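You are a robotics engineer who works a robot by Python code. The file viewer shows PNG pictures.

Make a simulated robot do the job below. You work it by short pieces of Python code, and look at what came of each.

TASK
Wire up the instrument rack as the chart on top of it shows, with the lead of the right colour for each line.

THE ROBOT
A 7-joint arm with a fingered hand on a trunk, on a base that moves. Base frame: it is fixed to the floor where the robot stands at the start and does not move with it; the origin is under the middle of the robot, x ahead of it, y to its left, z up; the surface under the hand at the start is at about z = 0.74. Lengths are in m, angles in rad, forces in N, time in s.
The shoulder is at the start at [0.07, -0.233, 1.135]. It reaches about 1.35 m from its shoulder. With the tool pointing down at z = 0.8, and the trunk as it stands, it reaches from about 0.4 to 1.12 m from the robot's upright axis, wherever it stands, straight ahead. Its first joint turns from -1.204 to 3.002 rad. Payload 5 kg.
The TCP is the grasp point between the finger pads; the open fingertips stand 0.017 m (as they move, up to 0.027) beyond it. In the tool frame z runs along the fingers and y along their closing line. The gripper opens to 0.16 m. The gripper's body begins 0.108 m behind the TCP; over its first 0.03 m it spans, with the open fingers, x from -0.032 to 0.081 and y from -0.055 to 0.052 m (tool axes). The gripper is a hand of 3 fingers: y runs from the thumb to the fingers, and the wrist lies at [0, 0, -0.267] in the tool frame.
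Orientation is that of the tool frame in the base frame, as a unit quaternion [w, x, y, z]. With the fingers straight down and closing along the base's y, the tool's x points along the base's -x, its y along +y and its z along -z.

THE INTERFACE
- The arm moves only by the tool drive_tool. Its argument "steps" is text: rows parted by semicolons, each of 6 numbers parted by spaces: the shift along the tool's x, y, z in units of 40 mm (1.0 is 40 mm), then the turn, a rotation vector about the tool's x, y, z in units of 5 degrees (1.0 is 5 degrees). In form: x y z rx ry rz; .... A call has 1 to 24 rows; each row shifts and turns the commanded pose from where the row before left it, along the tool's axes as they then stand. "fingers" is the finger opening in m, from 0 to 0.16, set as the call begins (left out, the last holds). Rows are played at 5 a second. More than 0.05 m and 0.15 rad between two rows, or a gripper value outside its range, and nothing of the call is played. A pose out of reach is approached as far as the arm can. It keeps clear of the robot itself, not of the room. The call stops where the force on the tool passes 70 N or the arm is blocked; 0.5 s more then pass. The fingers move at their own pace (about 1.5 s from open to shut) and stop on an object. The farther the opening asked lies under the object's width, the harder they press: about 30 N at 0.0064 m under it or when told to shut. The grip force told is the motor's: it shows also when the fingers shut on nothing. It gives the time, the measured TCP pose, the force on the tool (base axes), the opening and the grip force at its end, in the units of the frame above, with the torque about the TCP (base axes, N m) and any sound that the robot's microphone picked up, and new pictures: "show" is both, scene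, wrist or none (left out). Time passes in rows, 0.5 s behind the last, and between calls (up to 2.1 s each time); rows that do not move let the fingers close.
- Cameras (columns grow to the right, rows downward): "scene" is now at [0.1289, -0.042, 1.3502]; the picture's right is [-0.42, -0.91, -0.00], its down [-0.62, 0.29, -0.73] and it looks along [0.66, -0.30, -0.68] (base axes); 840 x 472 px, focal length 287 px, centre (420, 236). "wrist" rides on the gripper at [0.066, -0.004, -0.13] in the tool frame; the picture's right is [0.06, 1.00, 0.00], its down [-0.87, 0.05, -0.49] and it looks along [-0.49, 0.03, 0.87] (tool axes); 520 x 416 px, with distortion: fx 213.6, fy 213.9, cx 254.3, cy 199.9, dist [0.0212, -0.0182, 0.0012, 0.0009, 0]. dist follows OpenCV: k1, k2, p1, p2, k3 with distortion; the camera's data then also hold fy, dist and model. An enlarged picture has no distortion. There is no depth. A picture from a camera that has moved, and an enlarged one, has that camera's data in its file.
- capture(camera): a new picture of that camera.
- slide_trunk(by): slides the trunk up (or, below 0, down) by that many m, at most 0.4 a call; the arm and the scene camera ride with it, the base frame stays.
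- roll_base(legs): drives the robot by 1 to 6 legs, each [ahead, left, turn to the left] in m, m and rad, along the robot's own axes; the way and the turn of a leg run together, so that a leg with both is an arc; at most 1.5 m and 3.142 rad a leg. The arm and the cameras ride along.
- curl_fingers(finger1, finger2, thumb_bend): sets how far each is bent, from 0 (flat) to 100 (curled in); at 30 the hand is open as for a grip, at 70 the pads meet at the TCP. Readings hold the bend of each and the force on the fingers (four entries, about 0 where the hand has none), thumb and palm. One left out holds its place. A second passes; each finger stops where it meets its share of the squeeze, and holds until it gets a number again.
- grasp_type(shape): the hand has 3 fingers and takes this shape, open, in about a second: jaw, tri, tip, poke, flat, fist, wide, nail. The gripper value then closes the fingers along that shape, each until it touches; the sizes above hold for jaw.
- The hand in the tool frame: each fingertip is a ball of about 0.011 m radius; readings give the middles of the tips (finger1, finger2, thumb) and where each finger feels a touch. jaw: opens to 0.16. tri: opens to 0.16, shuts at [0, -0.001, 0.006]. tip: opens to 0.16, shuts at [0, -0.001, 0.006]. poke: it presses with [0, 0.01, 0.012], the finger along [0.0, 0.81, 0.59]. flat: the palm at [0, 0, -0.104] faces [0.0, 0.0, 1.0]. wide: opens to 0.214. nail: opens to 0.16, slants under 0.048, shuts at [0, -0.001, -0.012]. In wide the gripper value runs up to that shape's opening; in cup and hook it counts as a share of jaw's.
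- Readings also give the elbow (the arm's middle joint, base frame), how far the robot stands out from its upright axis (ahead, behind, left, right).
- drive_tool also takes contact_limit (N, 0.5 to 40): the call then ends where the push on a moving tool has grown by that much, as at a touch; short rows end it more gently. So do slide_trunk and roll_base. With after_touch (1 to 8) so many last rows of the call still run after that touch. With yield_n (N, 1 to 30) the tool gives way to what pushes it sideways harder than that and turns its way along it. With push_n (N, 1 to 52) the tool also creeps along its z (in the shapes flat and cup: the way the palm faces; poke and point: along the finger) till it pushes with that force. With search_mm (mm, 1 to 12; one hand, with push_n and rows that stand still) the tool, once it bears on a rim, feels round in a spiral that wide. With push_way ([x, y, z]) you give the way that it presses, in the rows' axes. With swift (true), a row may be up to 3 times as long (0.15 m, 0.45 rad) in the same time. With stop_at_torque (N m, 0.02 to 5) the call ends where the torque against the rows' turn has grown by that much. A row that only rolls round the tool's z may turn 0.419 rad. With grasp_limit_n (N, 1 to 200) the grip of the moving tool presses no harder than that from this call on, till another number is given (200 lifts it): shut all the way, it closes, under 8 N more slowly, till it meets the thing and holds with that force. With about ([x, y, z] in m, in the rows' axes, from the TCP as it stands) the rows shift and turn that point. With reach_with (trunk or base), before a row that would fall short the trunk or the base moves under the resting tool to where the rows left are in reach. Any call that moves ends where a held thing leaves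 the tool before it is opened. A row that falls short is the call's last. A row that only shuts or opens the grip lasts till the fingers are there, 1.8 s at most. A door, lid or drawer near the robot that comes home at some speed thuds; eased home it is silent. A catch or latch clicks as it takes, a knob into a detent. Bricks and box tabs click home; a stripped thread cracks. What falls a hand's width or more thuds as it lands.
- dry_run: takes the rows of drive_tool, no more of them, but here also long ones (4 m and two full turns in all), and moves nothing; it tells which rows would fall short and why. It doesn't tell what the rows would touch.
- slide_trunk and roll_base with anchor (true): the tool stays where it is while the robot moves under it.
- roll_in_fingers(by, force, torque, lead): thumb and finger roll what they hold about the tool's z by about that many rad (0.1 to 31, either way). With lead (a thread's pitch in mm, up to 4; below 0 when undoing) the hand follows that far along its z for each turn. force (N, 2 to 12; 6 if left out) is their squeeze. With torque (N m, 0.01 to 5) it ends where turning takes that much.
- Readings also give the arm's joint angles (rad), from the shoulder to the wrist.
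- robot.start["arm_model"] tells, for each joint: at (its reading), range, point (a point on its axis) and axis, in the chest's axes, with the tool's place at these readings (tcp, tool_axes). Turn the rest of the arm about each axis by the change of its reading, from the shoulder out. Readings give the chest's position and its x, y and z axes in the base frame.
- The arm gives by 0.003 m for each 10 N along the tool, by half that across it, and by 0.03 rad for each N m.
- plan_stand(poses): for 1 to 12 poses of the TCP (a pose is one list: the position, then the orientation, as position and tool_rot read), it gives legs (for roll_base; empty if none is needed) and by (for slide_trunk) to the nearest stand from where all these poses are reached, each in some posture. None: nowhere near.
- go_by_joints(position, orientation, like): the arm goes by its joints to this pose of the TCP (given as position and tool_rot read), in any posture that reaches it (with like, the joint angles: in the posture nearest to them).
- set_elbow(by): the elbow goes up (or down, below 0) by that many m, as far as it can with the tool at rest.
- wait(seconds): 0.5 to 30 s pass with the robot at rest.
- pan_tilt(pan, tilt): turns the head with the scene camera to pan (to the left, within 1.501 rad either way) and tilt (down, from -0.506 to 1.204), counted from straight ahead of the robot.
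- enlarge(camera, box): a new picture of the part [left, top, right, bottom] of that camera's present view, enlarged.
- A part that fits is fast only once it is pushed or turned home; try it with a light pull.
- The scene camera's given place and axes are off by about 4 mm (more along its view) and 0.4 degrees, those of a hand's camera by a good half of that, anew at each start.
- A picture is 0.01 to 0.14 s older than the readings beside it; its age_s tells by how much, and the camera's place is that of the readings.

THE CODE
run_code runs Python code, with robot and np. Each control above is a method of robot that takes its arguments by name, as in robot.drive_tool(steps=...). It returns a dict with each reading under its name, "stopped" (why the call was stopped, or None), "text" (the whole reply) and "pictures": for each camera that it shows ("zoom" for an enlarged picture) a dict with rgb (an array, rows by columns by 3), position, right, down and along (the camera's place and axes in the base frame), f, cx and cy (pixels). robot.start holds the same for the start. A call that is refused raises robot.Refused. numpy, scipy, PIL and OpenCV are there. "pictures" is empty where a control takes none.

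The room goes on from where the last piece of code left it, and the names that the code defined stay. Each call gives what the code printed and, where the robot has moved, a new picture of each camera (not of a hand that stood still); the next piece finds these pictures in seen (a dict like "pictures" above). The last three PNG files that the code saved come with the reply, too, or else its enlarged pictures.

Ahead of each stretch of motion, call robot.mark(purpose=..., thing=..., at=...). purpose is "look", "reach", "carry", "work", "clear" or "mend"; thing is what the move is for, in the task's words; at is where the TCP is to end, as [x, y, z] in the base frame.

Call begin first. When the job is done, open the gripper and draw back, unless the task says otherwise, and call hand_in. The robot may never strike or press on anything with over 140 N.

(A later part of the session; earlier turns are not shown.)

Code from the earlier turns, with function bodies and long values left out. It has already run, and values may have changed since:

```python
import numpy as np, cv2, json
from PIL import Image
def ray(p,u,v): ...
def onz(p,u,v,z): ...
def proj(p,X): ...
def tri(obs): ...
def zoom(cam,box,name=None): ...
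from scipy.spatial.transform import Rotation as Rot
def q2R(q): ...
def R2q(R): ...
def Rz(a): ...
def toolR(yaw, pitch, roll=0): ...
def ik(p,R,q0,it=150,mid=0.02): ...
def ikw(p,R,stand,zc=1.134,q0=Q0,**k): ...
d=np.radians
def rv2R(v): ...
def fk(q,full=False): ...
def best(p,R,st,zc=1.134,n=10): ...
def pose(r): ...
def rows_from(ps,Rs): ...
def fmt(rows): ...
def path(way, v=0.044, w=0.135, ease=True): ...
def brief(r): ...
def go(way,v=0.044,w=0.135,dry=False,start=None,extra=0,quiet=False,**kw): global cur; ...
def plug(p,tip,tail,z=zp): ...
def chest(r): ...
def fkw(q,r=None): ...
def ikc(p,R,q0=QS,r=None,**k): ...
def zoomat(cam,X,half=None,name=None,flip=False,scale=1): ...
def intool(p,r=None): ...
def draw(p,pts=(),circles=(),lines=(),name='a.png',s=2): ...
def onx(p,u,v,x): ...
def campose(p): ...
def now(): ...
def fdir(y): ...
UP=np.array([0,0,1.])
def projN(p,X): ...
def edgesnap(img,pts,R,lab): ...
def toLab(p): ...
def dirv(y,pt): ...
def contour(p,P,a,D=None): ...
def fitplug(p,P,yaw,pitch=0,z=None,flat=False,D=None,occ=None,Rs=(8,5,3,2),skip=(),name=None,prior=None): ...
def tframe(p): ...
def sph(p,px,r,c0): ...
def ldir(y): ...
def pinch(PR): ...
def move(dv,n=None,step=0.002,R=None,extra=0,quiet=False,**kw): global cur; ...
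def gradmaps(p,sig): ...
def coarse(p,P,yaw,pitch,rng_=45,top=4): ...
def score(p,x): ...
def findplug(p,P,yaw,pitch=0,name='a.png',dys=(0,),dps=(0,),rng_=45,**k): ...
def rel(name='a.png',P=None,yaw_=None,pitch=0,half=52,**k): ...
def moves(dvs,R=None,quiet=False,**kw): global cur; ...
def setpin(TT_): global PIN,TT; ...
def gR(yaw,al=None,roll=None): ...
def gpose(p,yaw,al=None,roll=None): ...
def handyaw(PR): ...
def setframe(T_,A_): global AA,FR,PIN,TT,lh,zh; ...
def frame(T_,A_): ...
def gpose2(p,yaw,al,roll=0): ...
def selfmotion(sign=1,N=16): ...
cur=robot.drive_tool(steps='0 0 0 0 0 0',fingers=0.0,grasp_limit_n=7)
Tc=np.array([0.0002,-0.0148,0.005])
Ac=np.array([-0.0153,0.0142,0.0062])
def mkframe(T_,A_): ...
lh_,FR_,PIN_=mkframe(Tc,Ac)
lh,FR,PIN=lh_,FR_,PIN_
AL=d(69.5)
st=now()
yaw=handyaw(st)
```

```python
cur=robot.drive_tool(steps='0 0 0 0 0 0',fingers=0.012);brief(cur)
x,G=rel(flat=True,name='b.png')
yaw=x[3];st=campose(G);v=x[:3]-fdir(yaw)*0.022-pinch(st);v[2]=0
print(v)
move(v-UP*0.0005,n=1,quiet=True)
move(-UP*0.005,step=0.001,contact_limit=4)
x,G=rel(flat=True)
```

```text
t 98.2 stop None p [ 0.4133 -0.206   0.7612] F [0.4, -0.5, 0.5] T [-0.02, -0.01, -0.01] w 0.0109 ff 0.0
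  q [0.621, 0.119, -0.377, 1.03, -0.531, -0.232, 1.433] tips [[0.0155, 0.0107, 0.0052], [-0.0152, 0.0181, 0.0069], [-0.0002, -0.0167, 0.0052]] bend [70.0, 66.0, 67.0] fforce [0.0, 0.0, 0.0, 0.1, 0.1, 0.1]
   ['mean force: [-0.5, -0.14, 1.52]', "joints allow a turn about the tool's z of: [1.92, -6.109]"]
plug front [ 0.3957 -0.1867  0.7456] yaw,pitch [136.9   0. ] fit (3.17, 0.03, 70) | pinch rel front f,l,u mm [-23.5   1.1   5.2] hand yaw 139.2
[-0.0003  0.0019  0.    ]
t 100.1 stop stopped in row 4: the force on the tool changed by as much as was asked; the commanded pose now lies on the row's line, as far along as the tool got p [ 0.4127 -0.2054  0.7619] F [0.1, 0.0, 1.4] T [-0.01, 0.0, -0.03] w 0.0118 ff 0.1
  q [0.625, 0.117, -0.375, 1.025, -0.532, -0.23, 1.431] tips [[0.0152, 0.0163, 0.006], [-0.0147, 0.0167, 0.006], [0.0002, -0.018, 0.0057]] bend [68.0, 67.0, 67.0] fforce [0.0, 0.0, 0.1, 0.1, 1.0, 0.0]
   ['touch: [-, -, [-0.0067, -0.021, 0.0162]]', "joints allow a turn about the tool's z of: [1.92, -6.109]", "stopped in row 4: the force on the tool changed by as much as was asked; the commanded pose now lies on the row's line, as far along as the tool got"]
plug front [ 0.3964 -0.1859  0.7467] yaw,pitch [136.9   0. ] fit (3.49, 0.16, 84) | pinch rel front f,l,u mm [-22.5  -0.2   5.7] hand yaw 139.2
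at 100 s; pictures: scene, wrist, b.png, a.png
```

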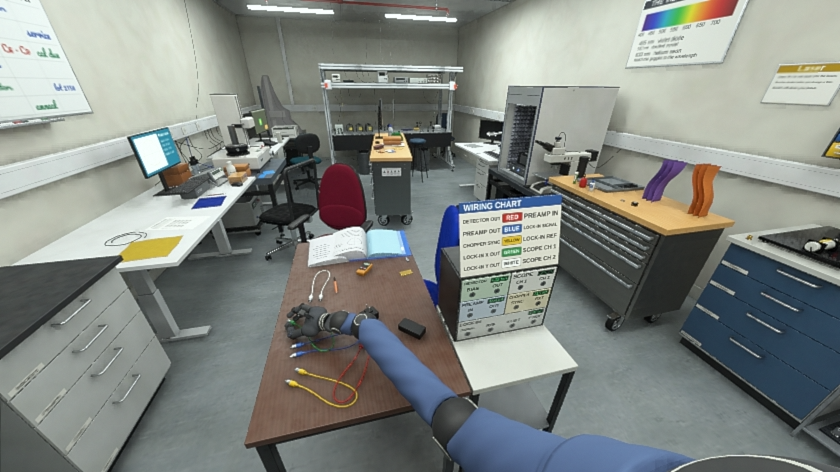

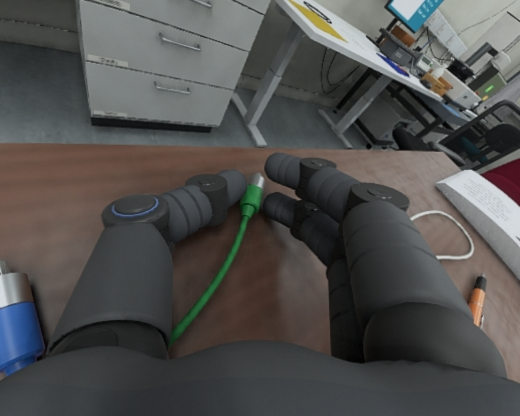

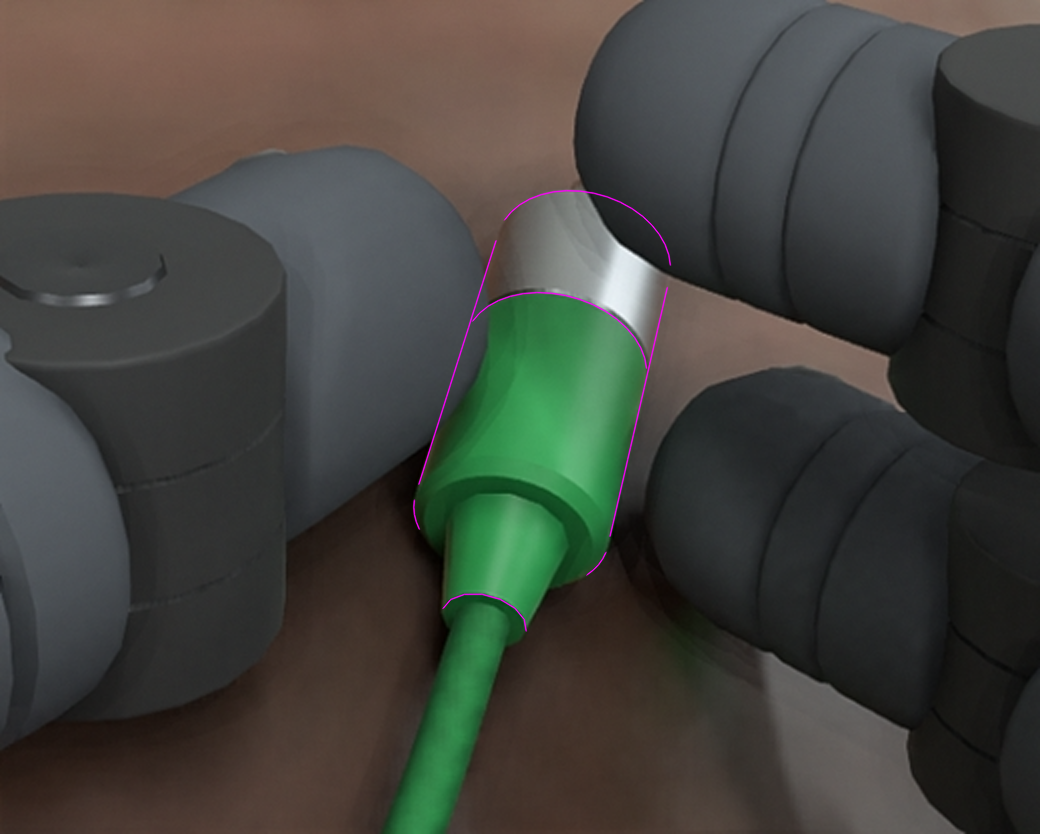

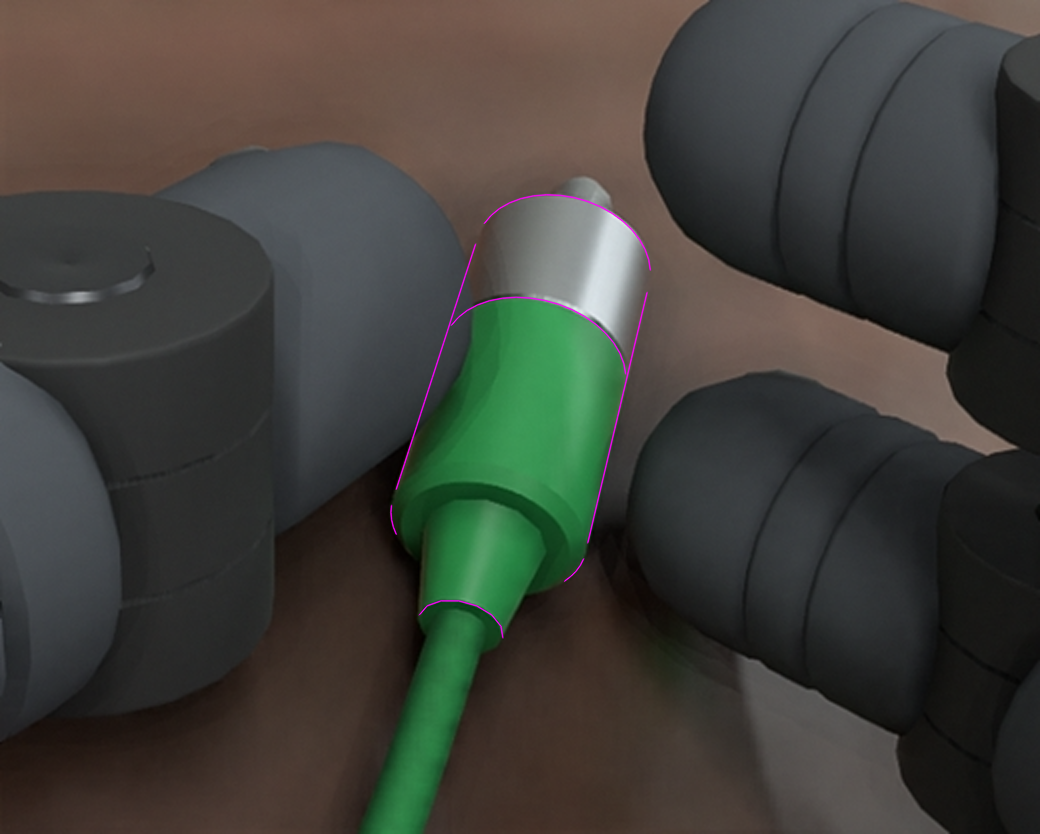

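```python
robot.mark(purpose='reach',thing='green lead, first plug',at=cur['position'])
moves([-UP*0.0008,-UP*0.0006,UP*0,UP*0,UP*0],fingers=0.0,grasp_limit_n=7)
x,G=rel(dys=(-4,0,4))
```

```text
t 101.4 stop None p [ 0.4115 -0.206   0.76  ] F [-0.6, 0.0, 1.0] T [-0.01, -0.02, -0.04] w 0.0012 ff 7.0
  q [0.623, 0.117, -0.377, 1.025, -0.529, -0.23, 1.429] tips [[0.0147, 0.0059, 0.0049], [-0.0153, 0.0142, 0.007], [0.0006, -0.011, 0.0041]] bend [72.0, 68.0, 70.0] fforce [0.0, 5.7, 0.1, 0.0, 5.2, 0.1]
   ['mean force: [-0.16, -0.2, 0.44]', 'touch: [-, [-0.0141, 0.0074, 0.0075], [-0.007, -0.0042, 0.0058]]', "joints allow a turn about the tool's z of: [1.92, -6.109]"]
plug front [ 0.3934 -0.1873  0.7465] yaw,pitch [143.7   1.5] fit (2.22, 0.38, 52) | pinch rel front f,l,u mm [-23.    1.9   4.9] hand yaw 139.2
at 101 s; pictures: scene, wrist, a.png
```

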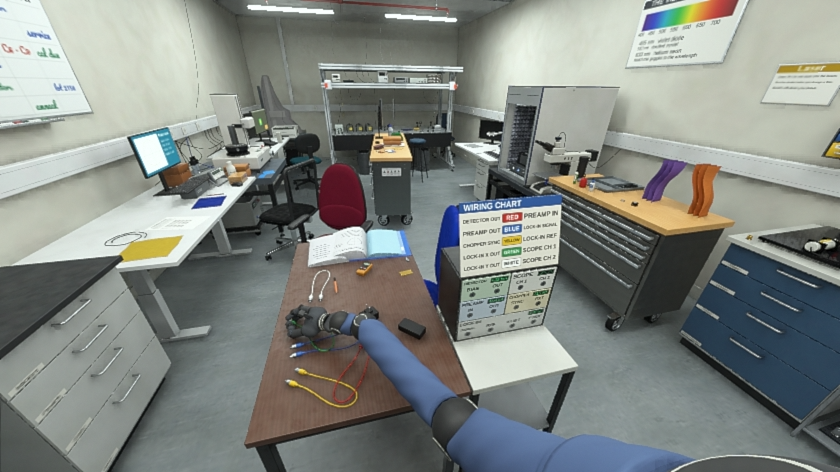

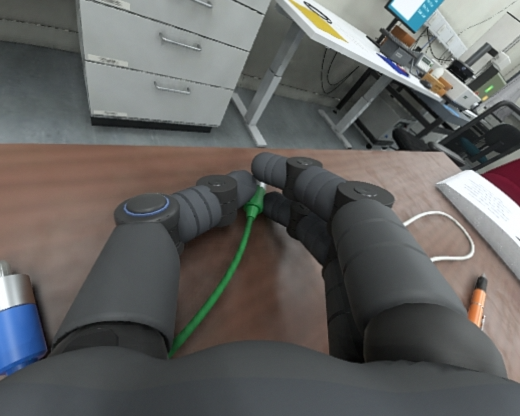

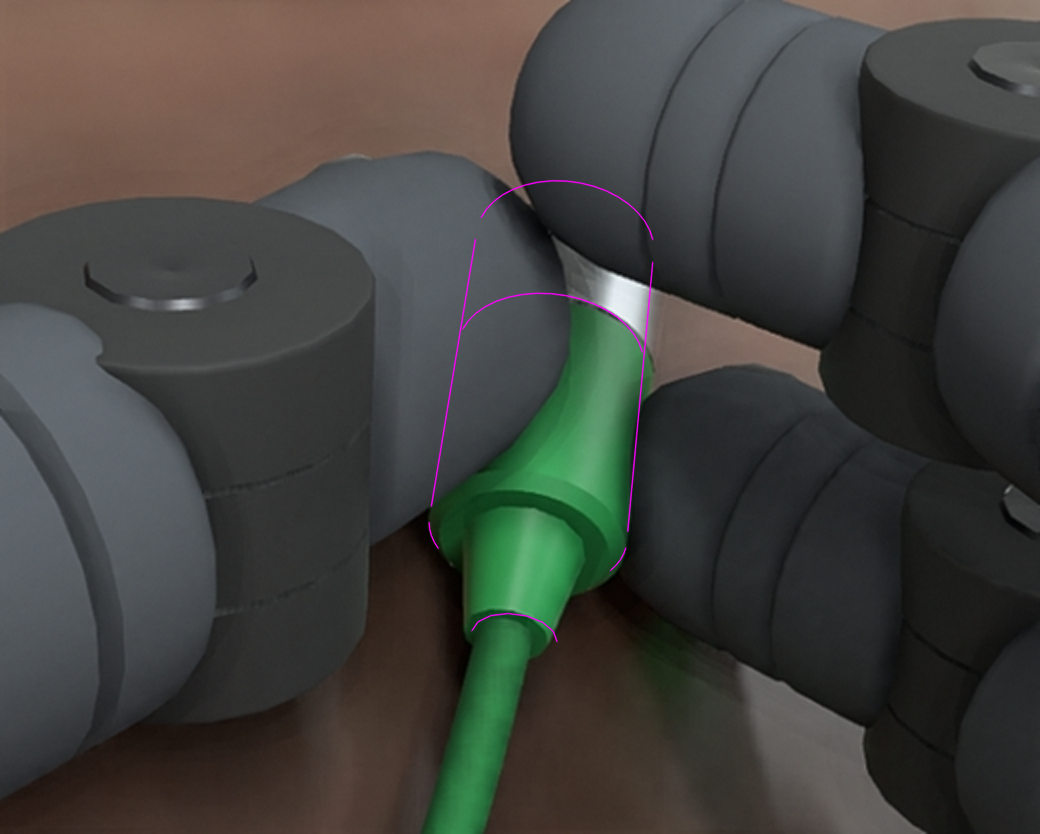

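```python
def mkocc(G,r=None,grow=0.0):
    P,R=campose(G);t=np.array((r or cur)['fingertips']);caps=[]
    for tip,dv,rad in((t[0],[0,.017,-.021],.0108),(t[1],[0,.017,-.021],.0105),(t[2],[0,-.0145,-.022],.0132)):
        caps.append((P+R@tip,P+R@(tip+dv),rad+grow))
    o=G['position']
    def occ(c,pts):
        dd=c-o;L=np.linalg.norm(dd,axis=1);dd/=L[:,None];m=np.zeros(len(c),bool)
        for a,b,rad in caps:
            for s in np.linspace(0,1,5):
                w=a+(b-a)*s-o;al=dd@w;m|=(w@w-al**2<rad**2)&(al<L+0.004)
        return m
    return occ
def touches(r=None):
    import re,ast
    l=[l for l in (r or cur)['text'].split('\n') if l.startswith('touch')]
    return ast.literal_eval(re.sub(r'-(?=[,\]])','None',l[0][7:])) if l else [None]*3
HELD={}
def held(name='a.png',guess=None,dys=(0,),dps=(0,),rng_=16,half=46):
    PR=now()
    if guess is None and HELD: guess=(HELD['P'],HELD['a'])
    if guess is None:
        a=FR@np.array([-np.cos(AL),0,np.sin(AL)]);u=FR@np.array([-np.sin(AL),0,-np.cos(AL)]);guess=(PIN+a*0.023-u*0.005-lh*0.0015,a)
    P=PR[0]+PR[1]@guess[0];a=PR[1]@guess[1];G=zoomat('wrist',P-a*0.02,half=half)
    x,q=findplug(G,P,np.arctan2(a[1],a[0]),np.arcsin(a[2]),name=name,dys=dys,dps=dps,rng_=rng_,occ=mkocc(G),Rs=(6,4,3,2))
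    P0,R0=campose(G);HELD['P']=R0.T@(x[:3]-P0);HELD['a']=R0.T@dirv(*x[3:]);HELD['G']=G
    a=FR.T@HELD['a'];msg=''
    t=touches()
    if t[1] and t[2]:
        m=(np.array(t[1])+t[2])/2;v=m-HELD['P'];s=-v@HELD['a'];msg='chord %.1f grip at s=%.1f off-axis %s'%(np.linalg.norm(np.array(t[1])-t[2])*1e3,s*1e3,((R0@(v+s*HELD['a']))*1e3).round(1))
    print('held: P',HELD['P'],'a',HELD['a'],'alpha %.1f side %.1f'%(np.degrees(np.arctan2(a[2],-a[0])),np.degrees(np.arcsin(a[1]))),'| world',x[:3],np.degrees(x[3:]).round(1),q,msg)
    return x,G
x,G=held(name='b.png')
robot.mark(purpose='carry',thing='green lead, first plug',at=[float(v) for v in np.array(cur['position'])+[0,0,0.01]])
moves([UP*0,UP*0,UP*0.002,UP*0.004,UP*0.004,UP*0,UP*0],fingers=0.0,grasp_limit_n=16)
x,G=held()
```

```text
held: P [-0.0045  0.0034  0.0278] a [0.3493 0.1209 0.9292] alpha 68.6 side 1.4 | world [ 0.3949 -0.187   0.7471] [140.6   0.8] (2.06, 0.24, 34) chord 13.7 grip at s=22.0 off-axis [0.1 0.1 1.9]
t 102.9 stop None p [ 0.4101 -0.2054  0.7699] F [-0.2, 0.0, -0.8] T [0.01, -0.04, -0.03] w 0.0003 ff 15.2
  q [0.625, 0.117, -0.374, 1.042, -0.536, -0.246, 1.44] tips [[0.0149, 0.0026, 0.0034], [-0.0149, 0.0144, 0.0074], [0.0005, -0.01, 0.0036]] bend [73.0, 68.0, 71.0] fforce [0.1, 10.5, 0.1, 0.0, 11.9, 0.1]
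   ['mean force: [0.2, 0.2, 0.38]', 'touch: [-, [-0.0128, 0.0067, 0.0069], [-0.0046, -0.0033, 0.0049]]', "joints allow a turn about the tool's z of: [1.92, -6.109]"]
held: P [-0.0054  0.0036  0.0283] a [0.3427 0.1241 0.9312] alpha 68.9 side 1.0 | world [ 0.3944 -0.1839  0.7554] [140.3   0.4] (1.91, 0.09, 21) chord 13.1 grip at s=22.3 off-axis [-0.6 -0.8  4.6]
at 103 s; pictures: scene, wrist, b.png, a.png
```

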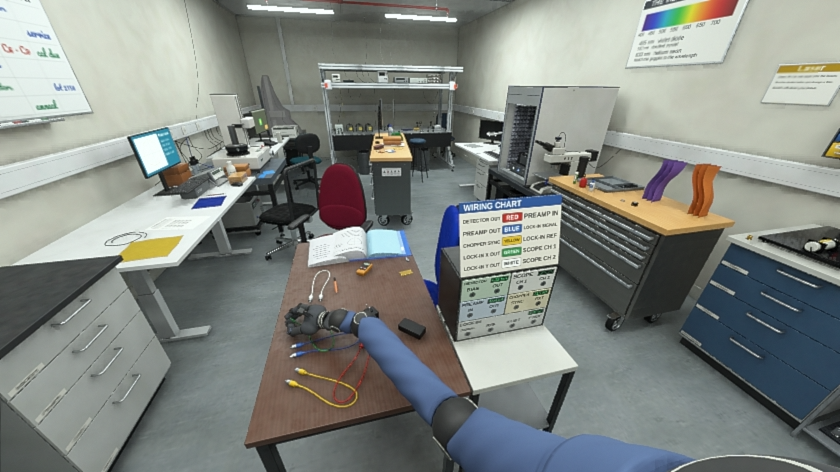

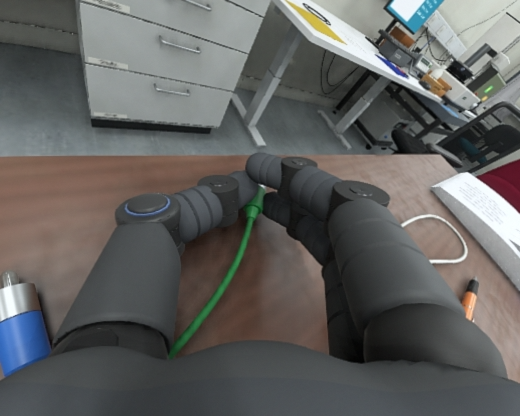

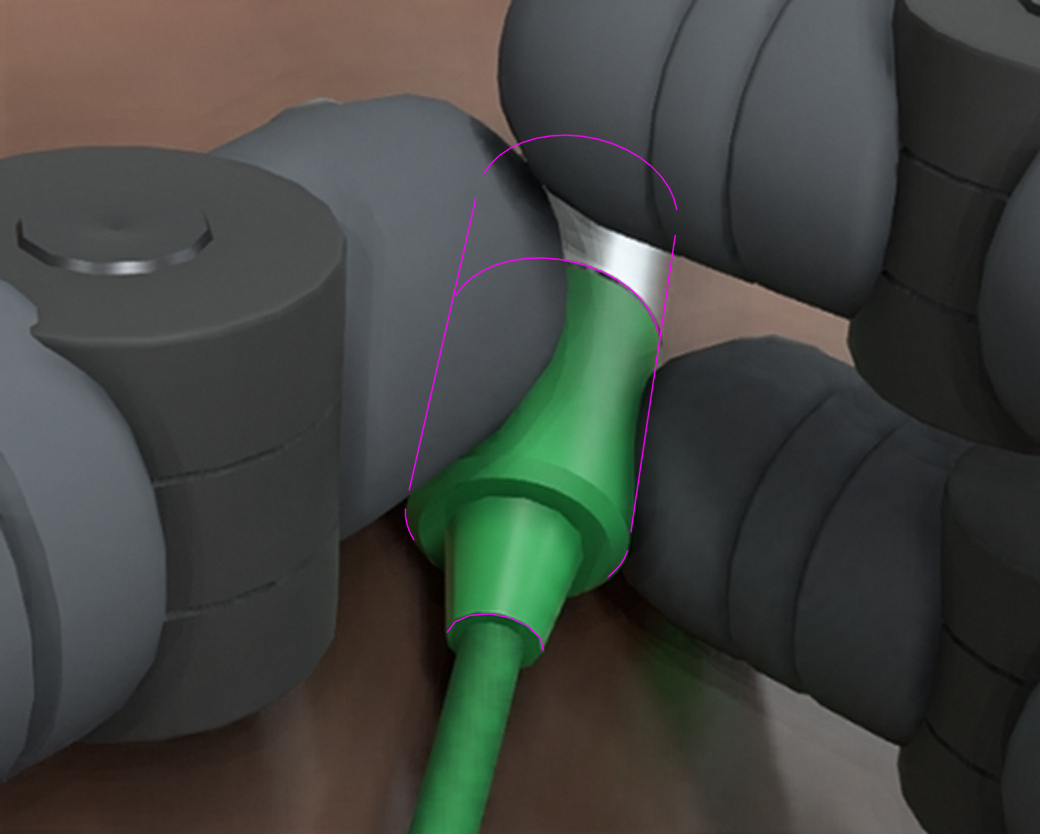

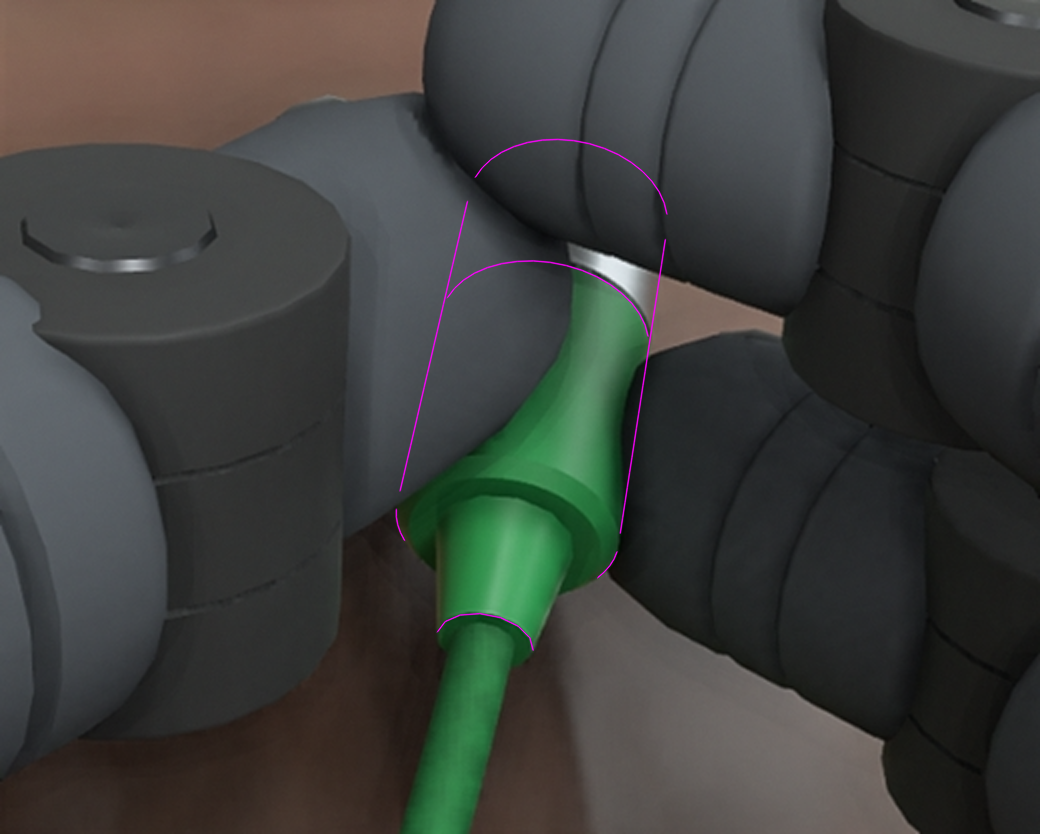

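```python
Ga=HELD['G']
cur=robot.wait(seconds=3);brief(cur)
x,G=held()
print(Ga['cx'],G['cx'],Ga['cy'],G['cy'])
A_=cv2.cvtColor(Ga['rgb'],cv2.COLOR_RGB2GRAY).astype(np.float32);B_=cv2.cvtColor(G['rgb'],cv2.COLOR_RGB2GRAY).astype(np.float32)
tpl=A_[235:335,205:305];m=cv2.matchTemplate(B_,tpl,cv2.TM_CCOEFF_NORMED);print(np.unravel_index(m.argmax(),m.shape),m.max())
z=zoomat('scene',x[:3],name='b.png')
```

```text
t 105.9 stop None p [ 0.41   -0.2054  0.7699] F [-0.7, 0.3, -0.3] T [-0.01, 0.0, 0.0] w 0.0003 ff 16.0
  q [0.625, 0.117, -0.374, 1.042, -0.536, -0.246, 1.438] tips [[0.0149, 0.0026, 0.0034], [-0.0149, 0.0144, 0.0074], [0.0005, -0.01, 0.0036]] bend [73.0, 68.0, 71.0] fforce [0.0, 11.3, 0.0, 0.0, 12.6, 0.0]
   ['mean force: [0.03, -0.09, -0.2]', 'touch: [-, [-0.013, 0.0068, 0.0071], [-0.0047, -0.004, 0.0059]]']
held: P [-0.0057  0.0037  0.0284] a [0.3351 0.1377 0.9321] alpha 68.9 side 0.1 | world [ 0.3945 -0.1837  0.7553] [139.4   0.4] (1.98, 0.2, 19) chord 13.7 grip at s=21.8 off-axis [-0.7 -0.9  4.4]
261.9 256.2 213.6 210.8
(np.int64(232), np.int64(197)) 0.9933499
at 106 s; pictures: scene, wrist, a.png, b.png
```

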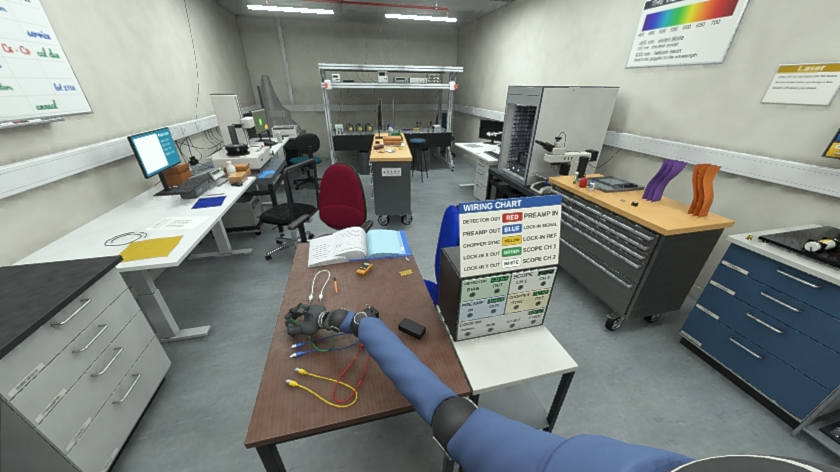

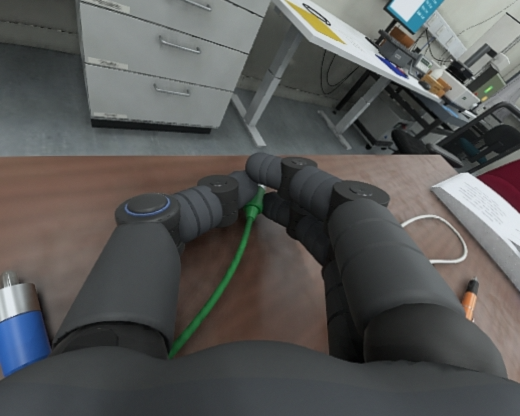

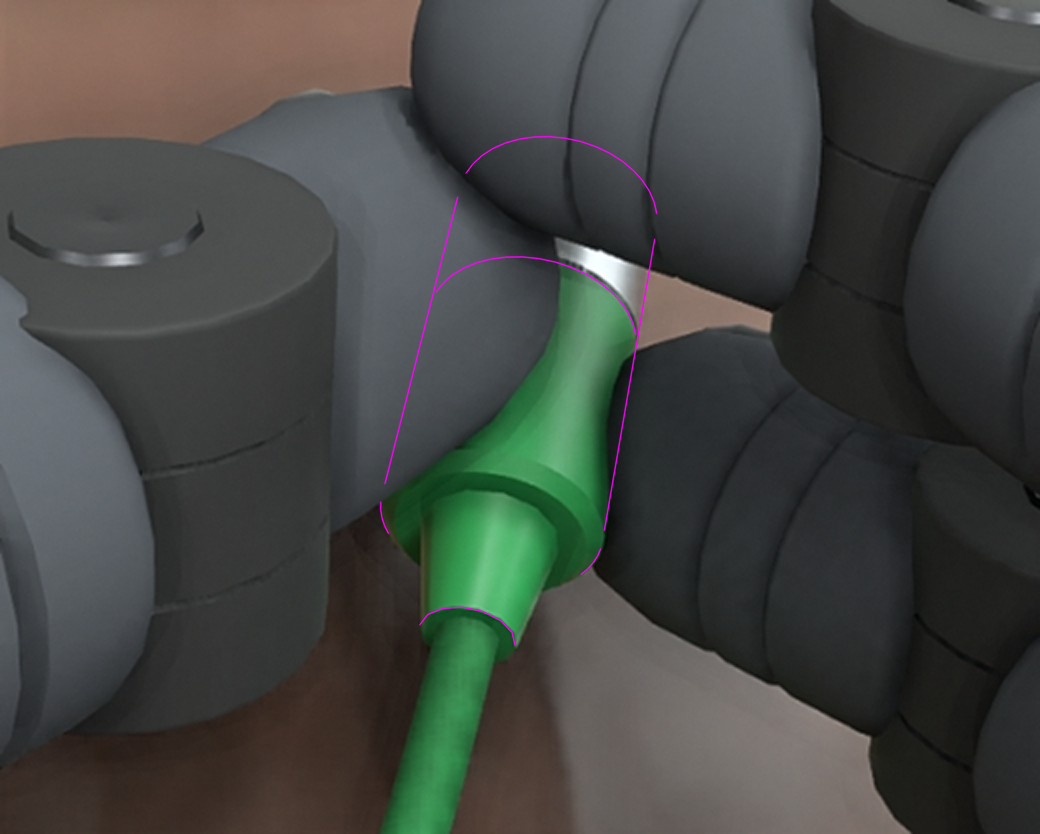

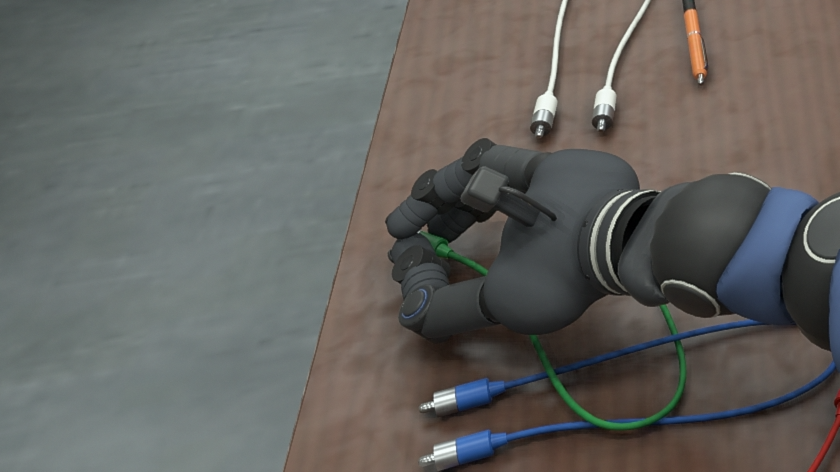

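```python
def sim(way,start=None,q=None,every=3,v=0.044,w=0.135,pr=True):
    ps,Rs=path([start or now()]+list(way),v,w);q=np.array(cur['joint angles'] if q is None else q)
    for i in range(1,len(ps)):
        q,e1,e2=ikc(ps[i],Rs[i],q,it=12,mid=0)
        if pr and(i%every==0 or i==len(ps)-1):
            p,R,js=fkw(q);print(i,'tcp',ps[i].round(2),'q',q.round(2),'elbow',js[3].round(2),'wrist',js[5].round(2),'' if e1<2e-3 else 'SHORT %.3f'%e1)
    return q
yaw=handyaw(now())
way=[gpose([0.44,-0.23,0.86],yaw),gpose([0.53,-0.33,1.05],yaw),gpose([0.58,-0.40,1.27],yaw)]
qq=sim(way);go(way,dry=True)
way2=[gpose([0.80,-0.54,1.25],yaw),gpose([0.93,-0.58,1.05],d(125)),gpose([1.19,-0.60,0.80],d(88))]
qq=sim(way2,start=way[-1],q=qq)
```

```text
3 tcp [ 0.44 -0.23  0.87] q [ 0.58  0.18 -0.32  1.3  -0.64 -0.4   1.58] elbow [ 0.86 -0.84  0.89] wrist [ 0.63 -0.4   0.96] 
6 tcp [ 0.49 -0.29  0.97] q [ 0.55  0.25 -0.25  1.58 -0.81 -0.53  1.8 ] elbow [ 0.91 -0.85  0.89] wrist [ 0.68 -0.45  1.06] 
9 tcp [ 0.53 -0.34  1.07] q [ 0.57  0.33 -0.18  1.8  -1.03 -0.6   2.07] elbow [ 0.95 -0.84  0.91] wrist [ 0.72 -0.5   1.16] 
12 tcp [ 0.56 -0.38  1.18] q [ 0.7   0.39 -0.14  1.94 -1.26 -0.61  2.4 ] elbow [ 0.98 -0.79  0.96] wrist [ 0.75 -0.54  1.28] 
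15 tcp [ 0.58 -0.4   1.28] q [ 0.86  0.44 -0.14  2.01 -1.43 -0.56  2.65] elbow [ 1.   -0.74  1.03] wrist [ 0.77 -0.57  1.37] 
15 rows: every row is in reach
fingertips at the last pose, as now bent (base frame): [[0.574, -0.403, 1.289], [0.592, -0.389, 1.267], [0.575, -0.411, 1.271]]
3 tcp [ 0.67 -0.47  1.28] q [ 0.76  0.61 -0.02  2.17 -1.47 -0.4   2.75] elbow [ 1.09 -0.8   1.03] wrist [ 0.86 -0.63  1.37] 
6 tcp [ 0.78 -0.54  1.26] q [ 0.54  0.76  0.25  2.29 -1.46 -0.18  2.74] elbow [ 1.18 -0.89  1.01] wrist [ 0.97 -0.7   1.36] 
9 tcp [ 0.86 -0.57  1.18] q [ 0.21  0.7   0.54  2.35 -1.44 -0.2   2.6 ] elbow [ 1.18 -1.01  0.94] wrist [ 1.03 -0.76  1.27] 
12 tcp [ 0.92 -0.58  1.06] q [-0.03  0.51  0.69  2.31 -1.38 -0.28  2.31] elbow [ 1.12 -1.13  0.86] wrist [ 1.07 -0.79  1.16] 
15 tcp [ 1.01 -0.59  0.97] q [-0.16  0.31  0.81  2.23 -1.24 -0.4   2.05] elbow [ 1.03 -1.21  0.81] wrist [ 1.1  -0.83  1.06] 
18 tcp [ 1.1  -0.6   0.88] q [-0.2   0.15  0.9   2.1  -1.06 -0.46  1.77] elbow [ 0.95 -1.25  0.79] wrist [ 1.14 -0.85  0.97] 
21 tcp [ 1.19 -0.6   0.81] q [-0.17  0.08  0.95  1.97 -0.89 -0.47  1.57] elbow [ 0.91 -1.25  0.78] wrist [ 1.17 -0.85  0.9 ]
at 106 s; pictures: scene, wrist
```

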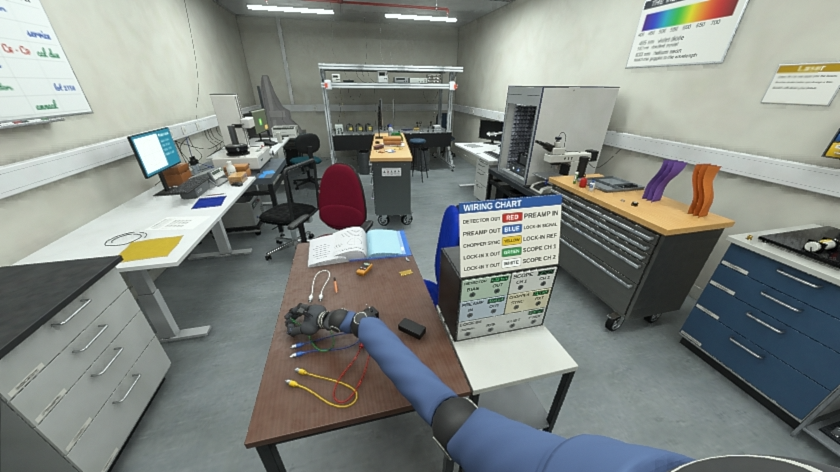

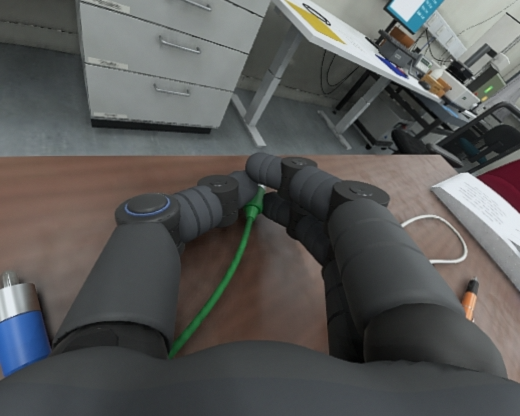

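```python
way=[gpose([0.435,-0.225,0.86],yaw),gpose([0.53,-0.33,1.08],yaw,d(82))]
robot.mark(purpose='carry',thing='green lead to LOCK-IN X OUT',at=[1.205,-0.51,0.775])
go(way,start=now(),v=0.035)
print(cur['elbow'])
x,G=held(dps=(0,10,20))
z=zoom('scene',[230,200,450,400],'b.png')
```

```text
t 108.8 stop None p [ 0.5328 -0.3394  1.0881] F [-1.3, 0.4, -0.2] T [0.0, 0.03, 0.02] w 0.0 ff 16.6
  q [0.471, 0.29, -0.147, 1.841, -0.794, -0.478, 1.888] tips [[0.0143, 0.0014, 0.0033], [-0.0149, 0.0142, 0.0057], [0.0005, -0.01, 0.0036]] bend [73.0, 69.0, 70.0] fforce [0.0, 11.5, 0.1, 0.0, 12.8, 0.1]
   ['touch: [-, [-0.0128, 0.0066, 0.007], [-0.0044, -0.0043, 0.005]]', "joints allow a turn about the tool's z of: [1.396, -5.411]"]
  err [ 0.002  -0.0035  0.0003] [-0.19  0.07 -0.19]
[0.9418, -0.8866, 0.8736]
held: P [-0.0063  0.0038  0.029 ] a [0.3229 0.1757 0.93  ] alpha 68.4 side -2.1 | world [ 0.5151 -0.3166  1.0814] [135.8  13.4] (1.81, 0.19, 14) chord 13.9 grip at s=22.6 off-axis [ 0.4 -1.5  5.4]
at 109 s; pictures: scene, wrist, a.png, b.png
```

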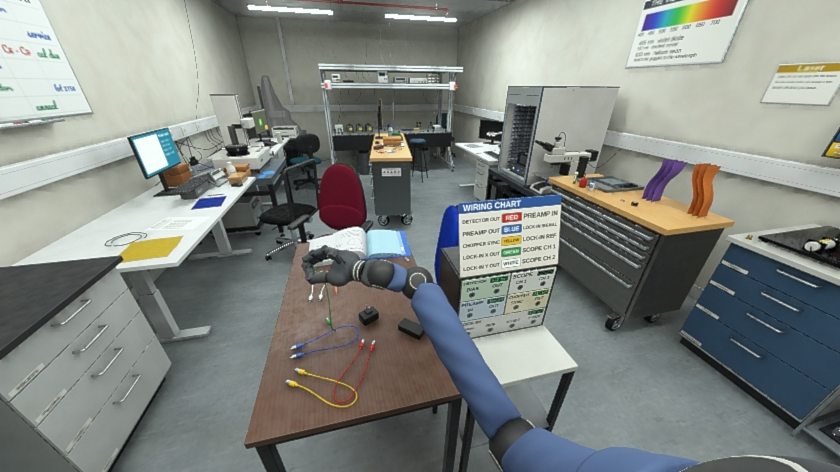

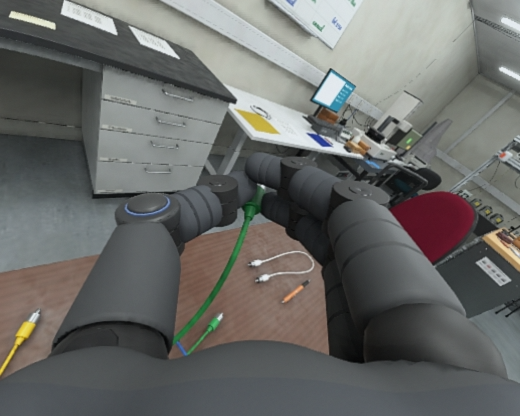

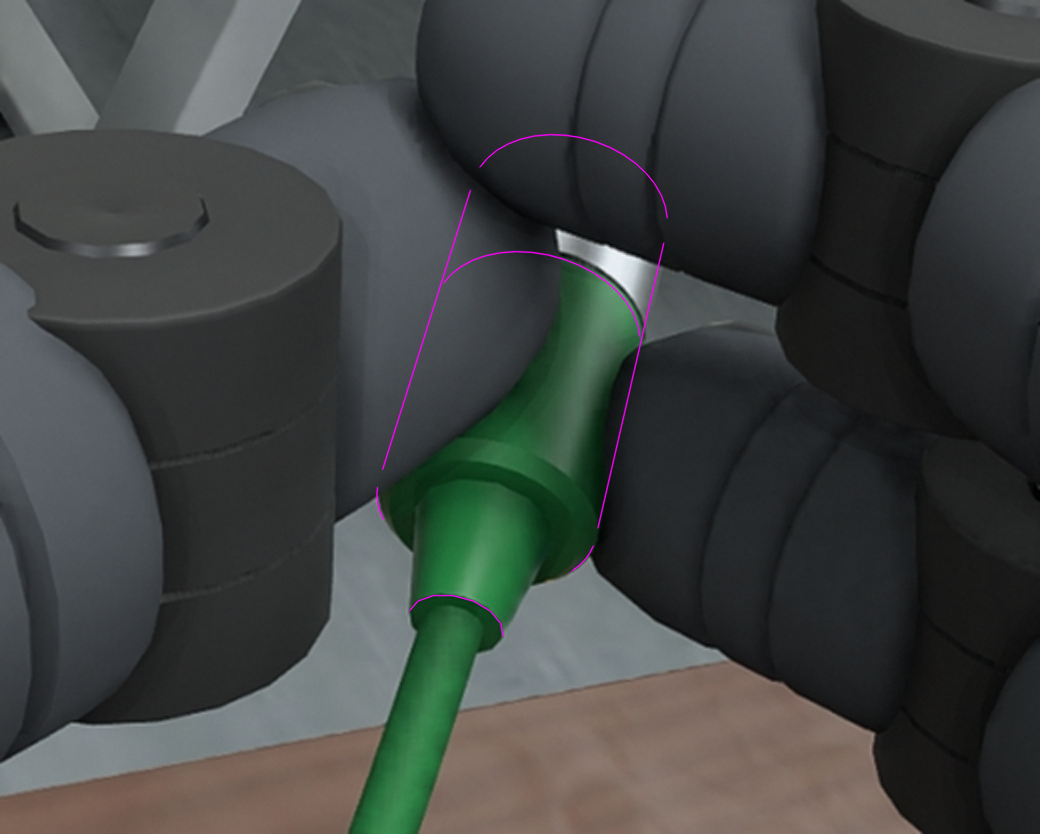

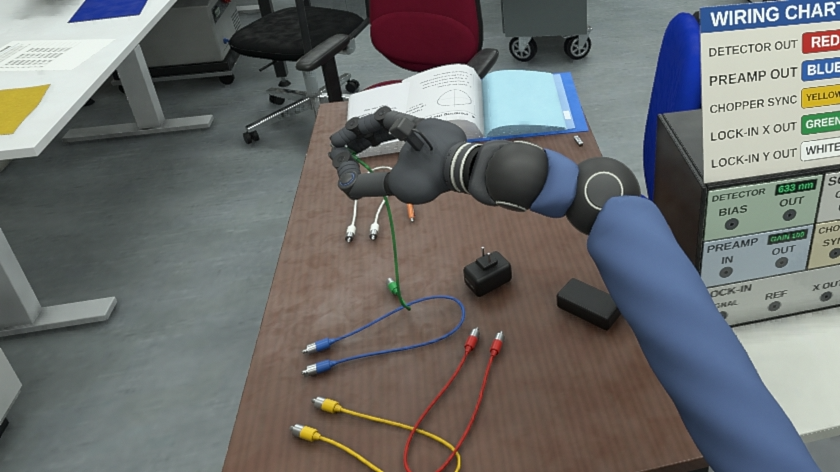

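```python
way=[gpose([0.59,-0.41,1.20],yaw,d(90)),gpose([0.66,-0.45,1.26],yaw,d(90))]
go(way,dry=True,start=now())
go(way,start=now(),v=0.03)
print(cur['elbow'])
z=zoom('scene',[230,200,450,400],'b.png')
```

```text
7 rows: every row is in reach
fingertips at the last pose, as now bent (base frame): [[0.658, -0.455, 1.279], [0.672, -0.436, 1.256], [0.654, -0.458, 1.26]]
t 111.4 stop None p [ 0.6617 -0.4551  1.2634] F [-0.7, 0.7, -1.4] T [0.0, 0.0, 0.0] w 0.0 ff 15.7
  q [0.461, 0.489, 0.068, 2.196, -0.977, -0.398, 2.311] tips [[0.0143, 0.0014, 0.0033], [-0.0143, 0.0129, 0.0055], [0.0005, -0.01, 0.0036]] bend [73.0, 69.0, 70.0] fforce [0.1, 11.4, 0.1, 0.0, 12.8, 0.0]
   ['touch: [-, [-0.0127, 0.0057, 0.006], [-0.0045, -0.0042, 0.0059]]', "joints allow a turn about the tool's z of: [0.698, -5.411]"]
  err [ 0.0002  0.0015 -0.0037] [ 0.06 -0.05  0.3 ]
[1.0542, -0.8961, 0.9093]
at 111 s; pictures: scene, wrist, b.png
```

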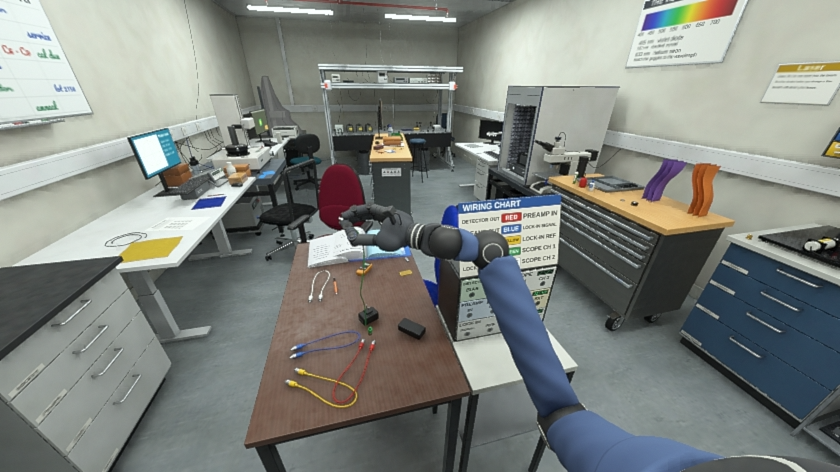

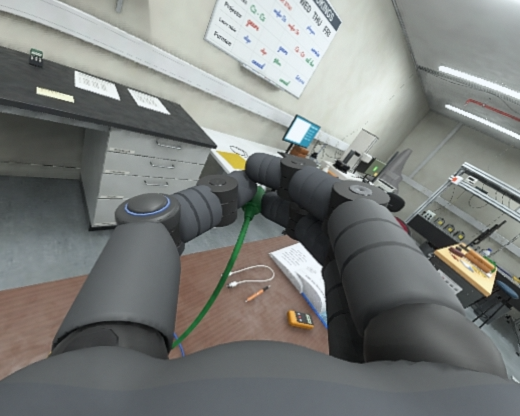

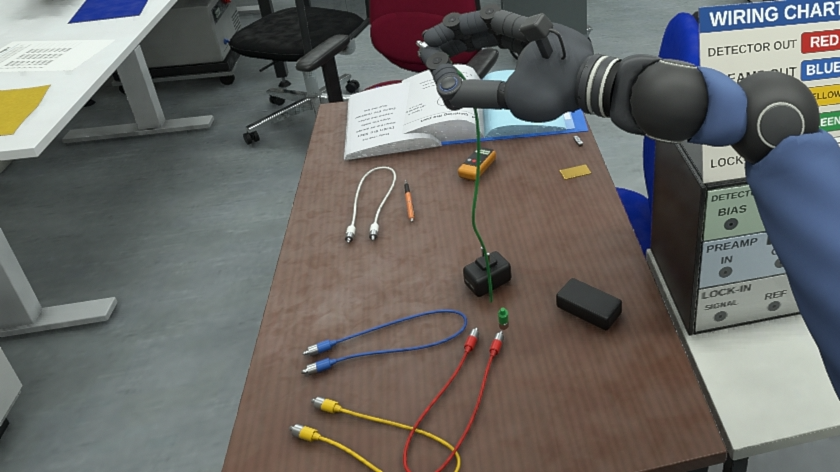

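```python
z=zoom('scene',[320,270,420,349],'b.png')
z2=zoom('scene',[320,185,420,264],'a.png')
```

```text
at 114 s; pictures: b.png, a.png
```

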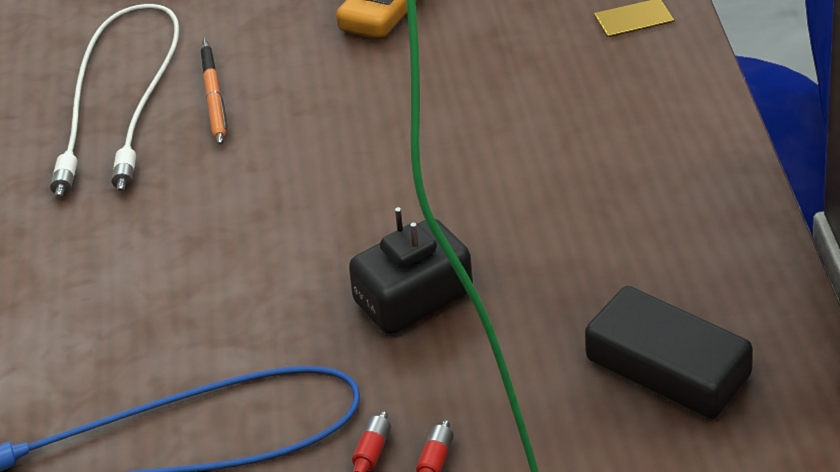

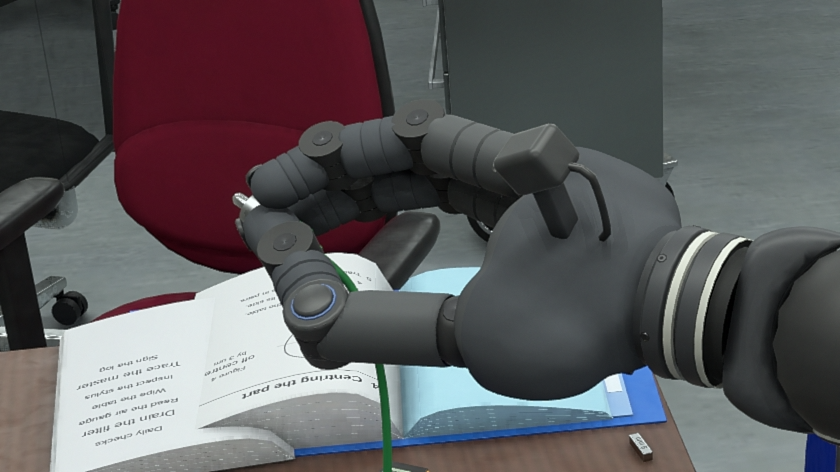

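```python
ims=[]
for i in range(6):
    rr=robot.enlarge(camera='scene',box=[320,260,430,380]);ims.append(rr['pictures']['zoom']['rgb'][:,200:640]);print(rr.get('time'),rr['text'][:80])
Image.fromarray(np.vstack([np.hstack(ims[:3]),np.hstack(ims[3:])])).save('a.png')
```

```text
None 3.93 times; it has an f, cx and cy of its own
None 3.93 times; it has an f, cx and cy of its own
None 3.93 times; it has an f, cx and cy of its own
None 3.93 times; it has an f, cx and cy of its own
None 3.93 times; it has an f, cx and cy of its own
None 3.93 times; it has an f, cx and cy of its own
at 117 s; pictures: a.png
```

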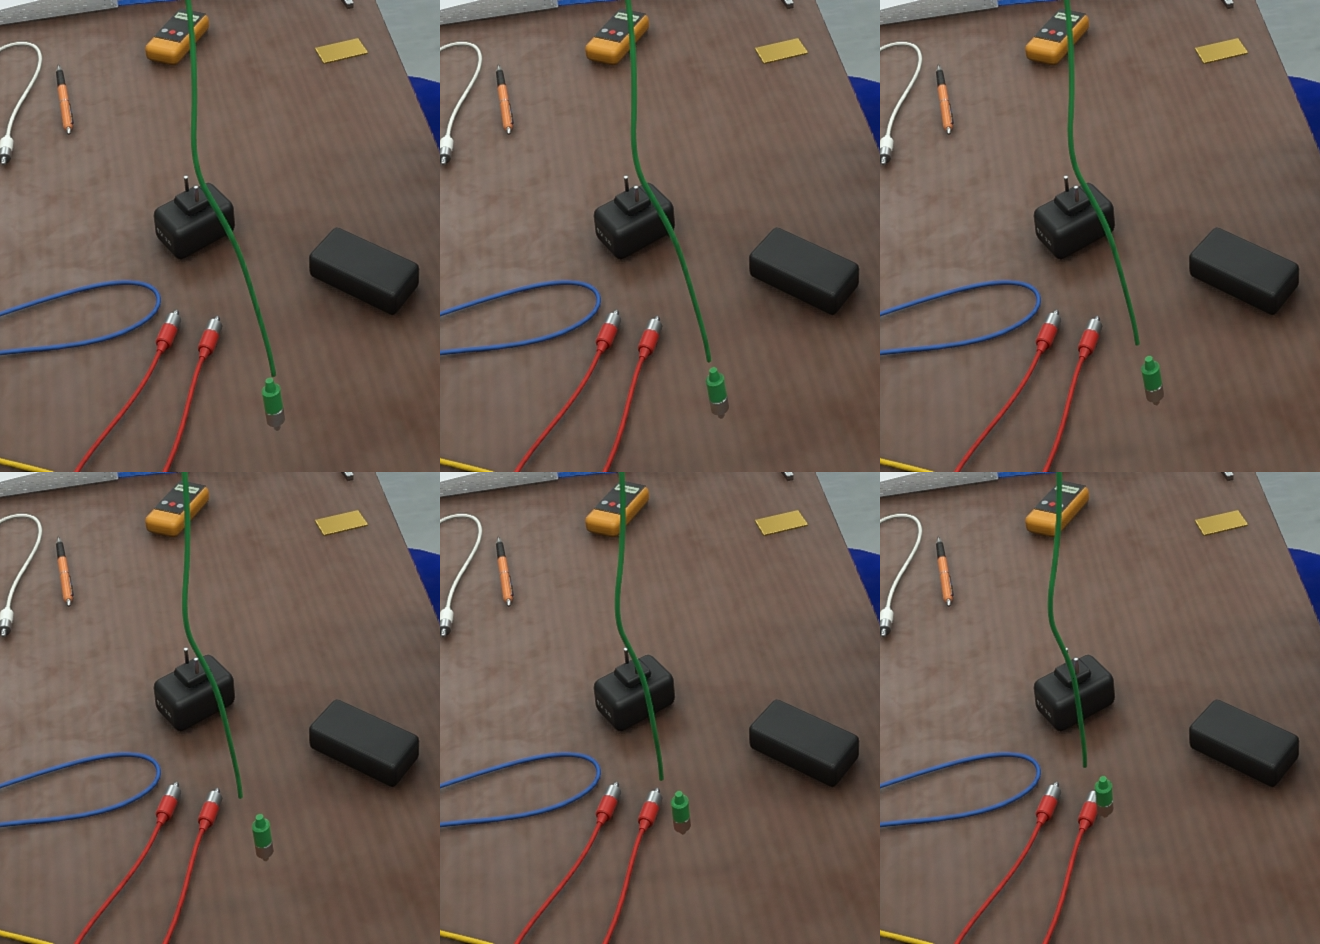

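```python
NY=d(86.6)
way=[gpose([0.79,-0.495,1.19],d(138),d(88)),gpose([0.84,-0.52,1.12],d(134),d(85)),gpose([0.98,-0.57,0.99],d(115),d(78)),gpose([1.195,-0.575,0.80],NY)]
qq=sim(way);go(way,dry=True,start=now())
```

```text
3 tcp [ 0.76 -0.49  1.22] q [ 0.27  0.58  0.26  2.23 -0.99 -0.23  2.31] elbow [ 1.12 -0.98  0.9 ] wrist [ 0.95 -0.67  1.23] 
6 tcp [ 0.84 -0.52  1.13] q [ 0.01  0.58  0.43  2.24 -0.97 -0.15  2.19] elbow [ 1.14 -1.1   0.88] wrist [ 1.02 -0.72  1.16] 
9 tcp [ 0.92 -0.56  1.05] q [-0.21  0.49  0.58  2.27 -0.92 -0.23  2.09] elbow [ 1.12 -1.21  0.86] wrist [ 1.06 -0.79  1.09] 
12 tcp [ 1.02 -0.58  0.96] q [-0.32  0.39  0.66  2.2  -0.83 -0.31  1.94] elbow [ 1.08 -1.28  0.84] wrist [ 1.1  -0.82  1.03] 
15 tcp [ 1.11 -0.58  0.88] q [-0.34  0.3   0.7   2.08 -0.71 -0.38  1.8 ] elbow [ 1.04 -1.3   0.83] wrist [ 1.14 -0.83  0.96] 
18 tcp [ 1.19 -0.58  0.81] q [-0.32  0.26  0.72  1.96 -0.59 -0.42  1.68] elbow [ 1.01 -1.3   0.82] wrist [ 1.17 -0.83  0.9 ] 
18 rows: every row is in reach
fingertips at the last pose, as now bent (base frame): [[1.19, -0.568, 0.822], [1.212, -0.575, 0.8], [1.185, -0.573, 0.805]]
at 119 s; pictures: scene, wrist
```

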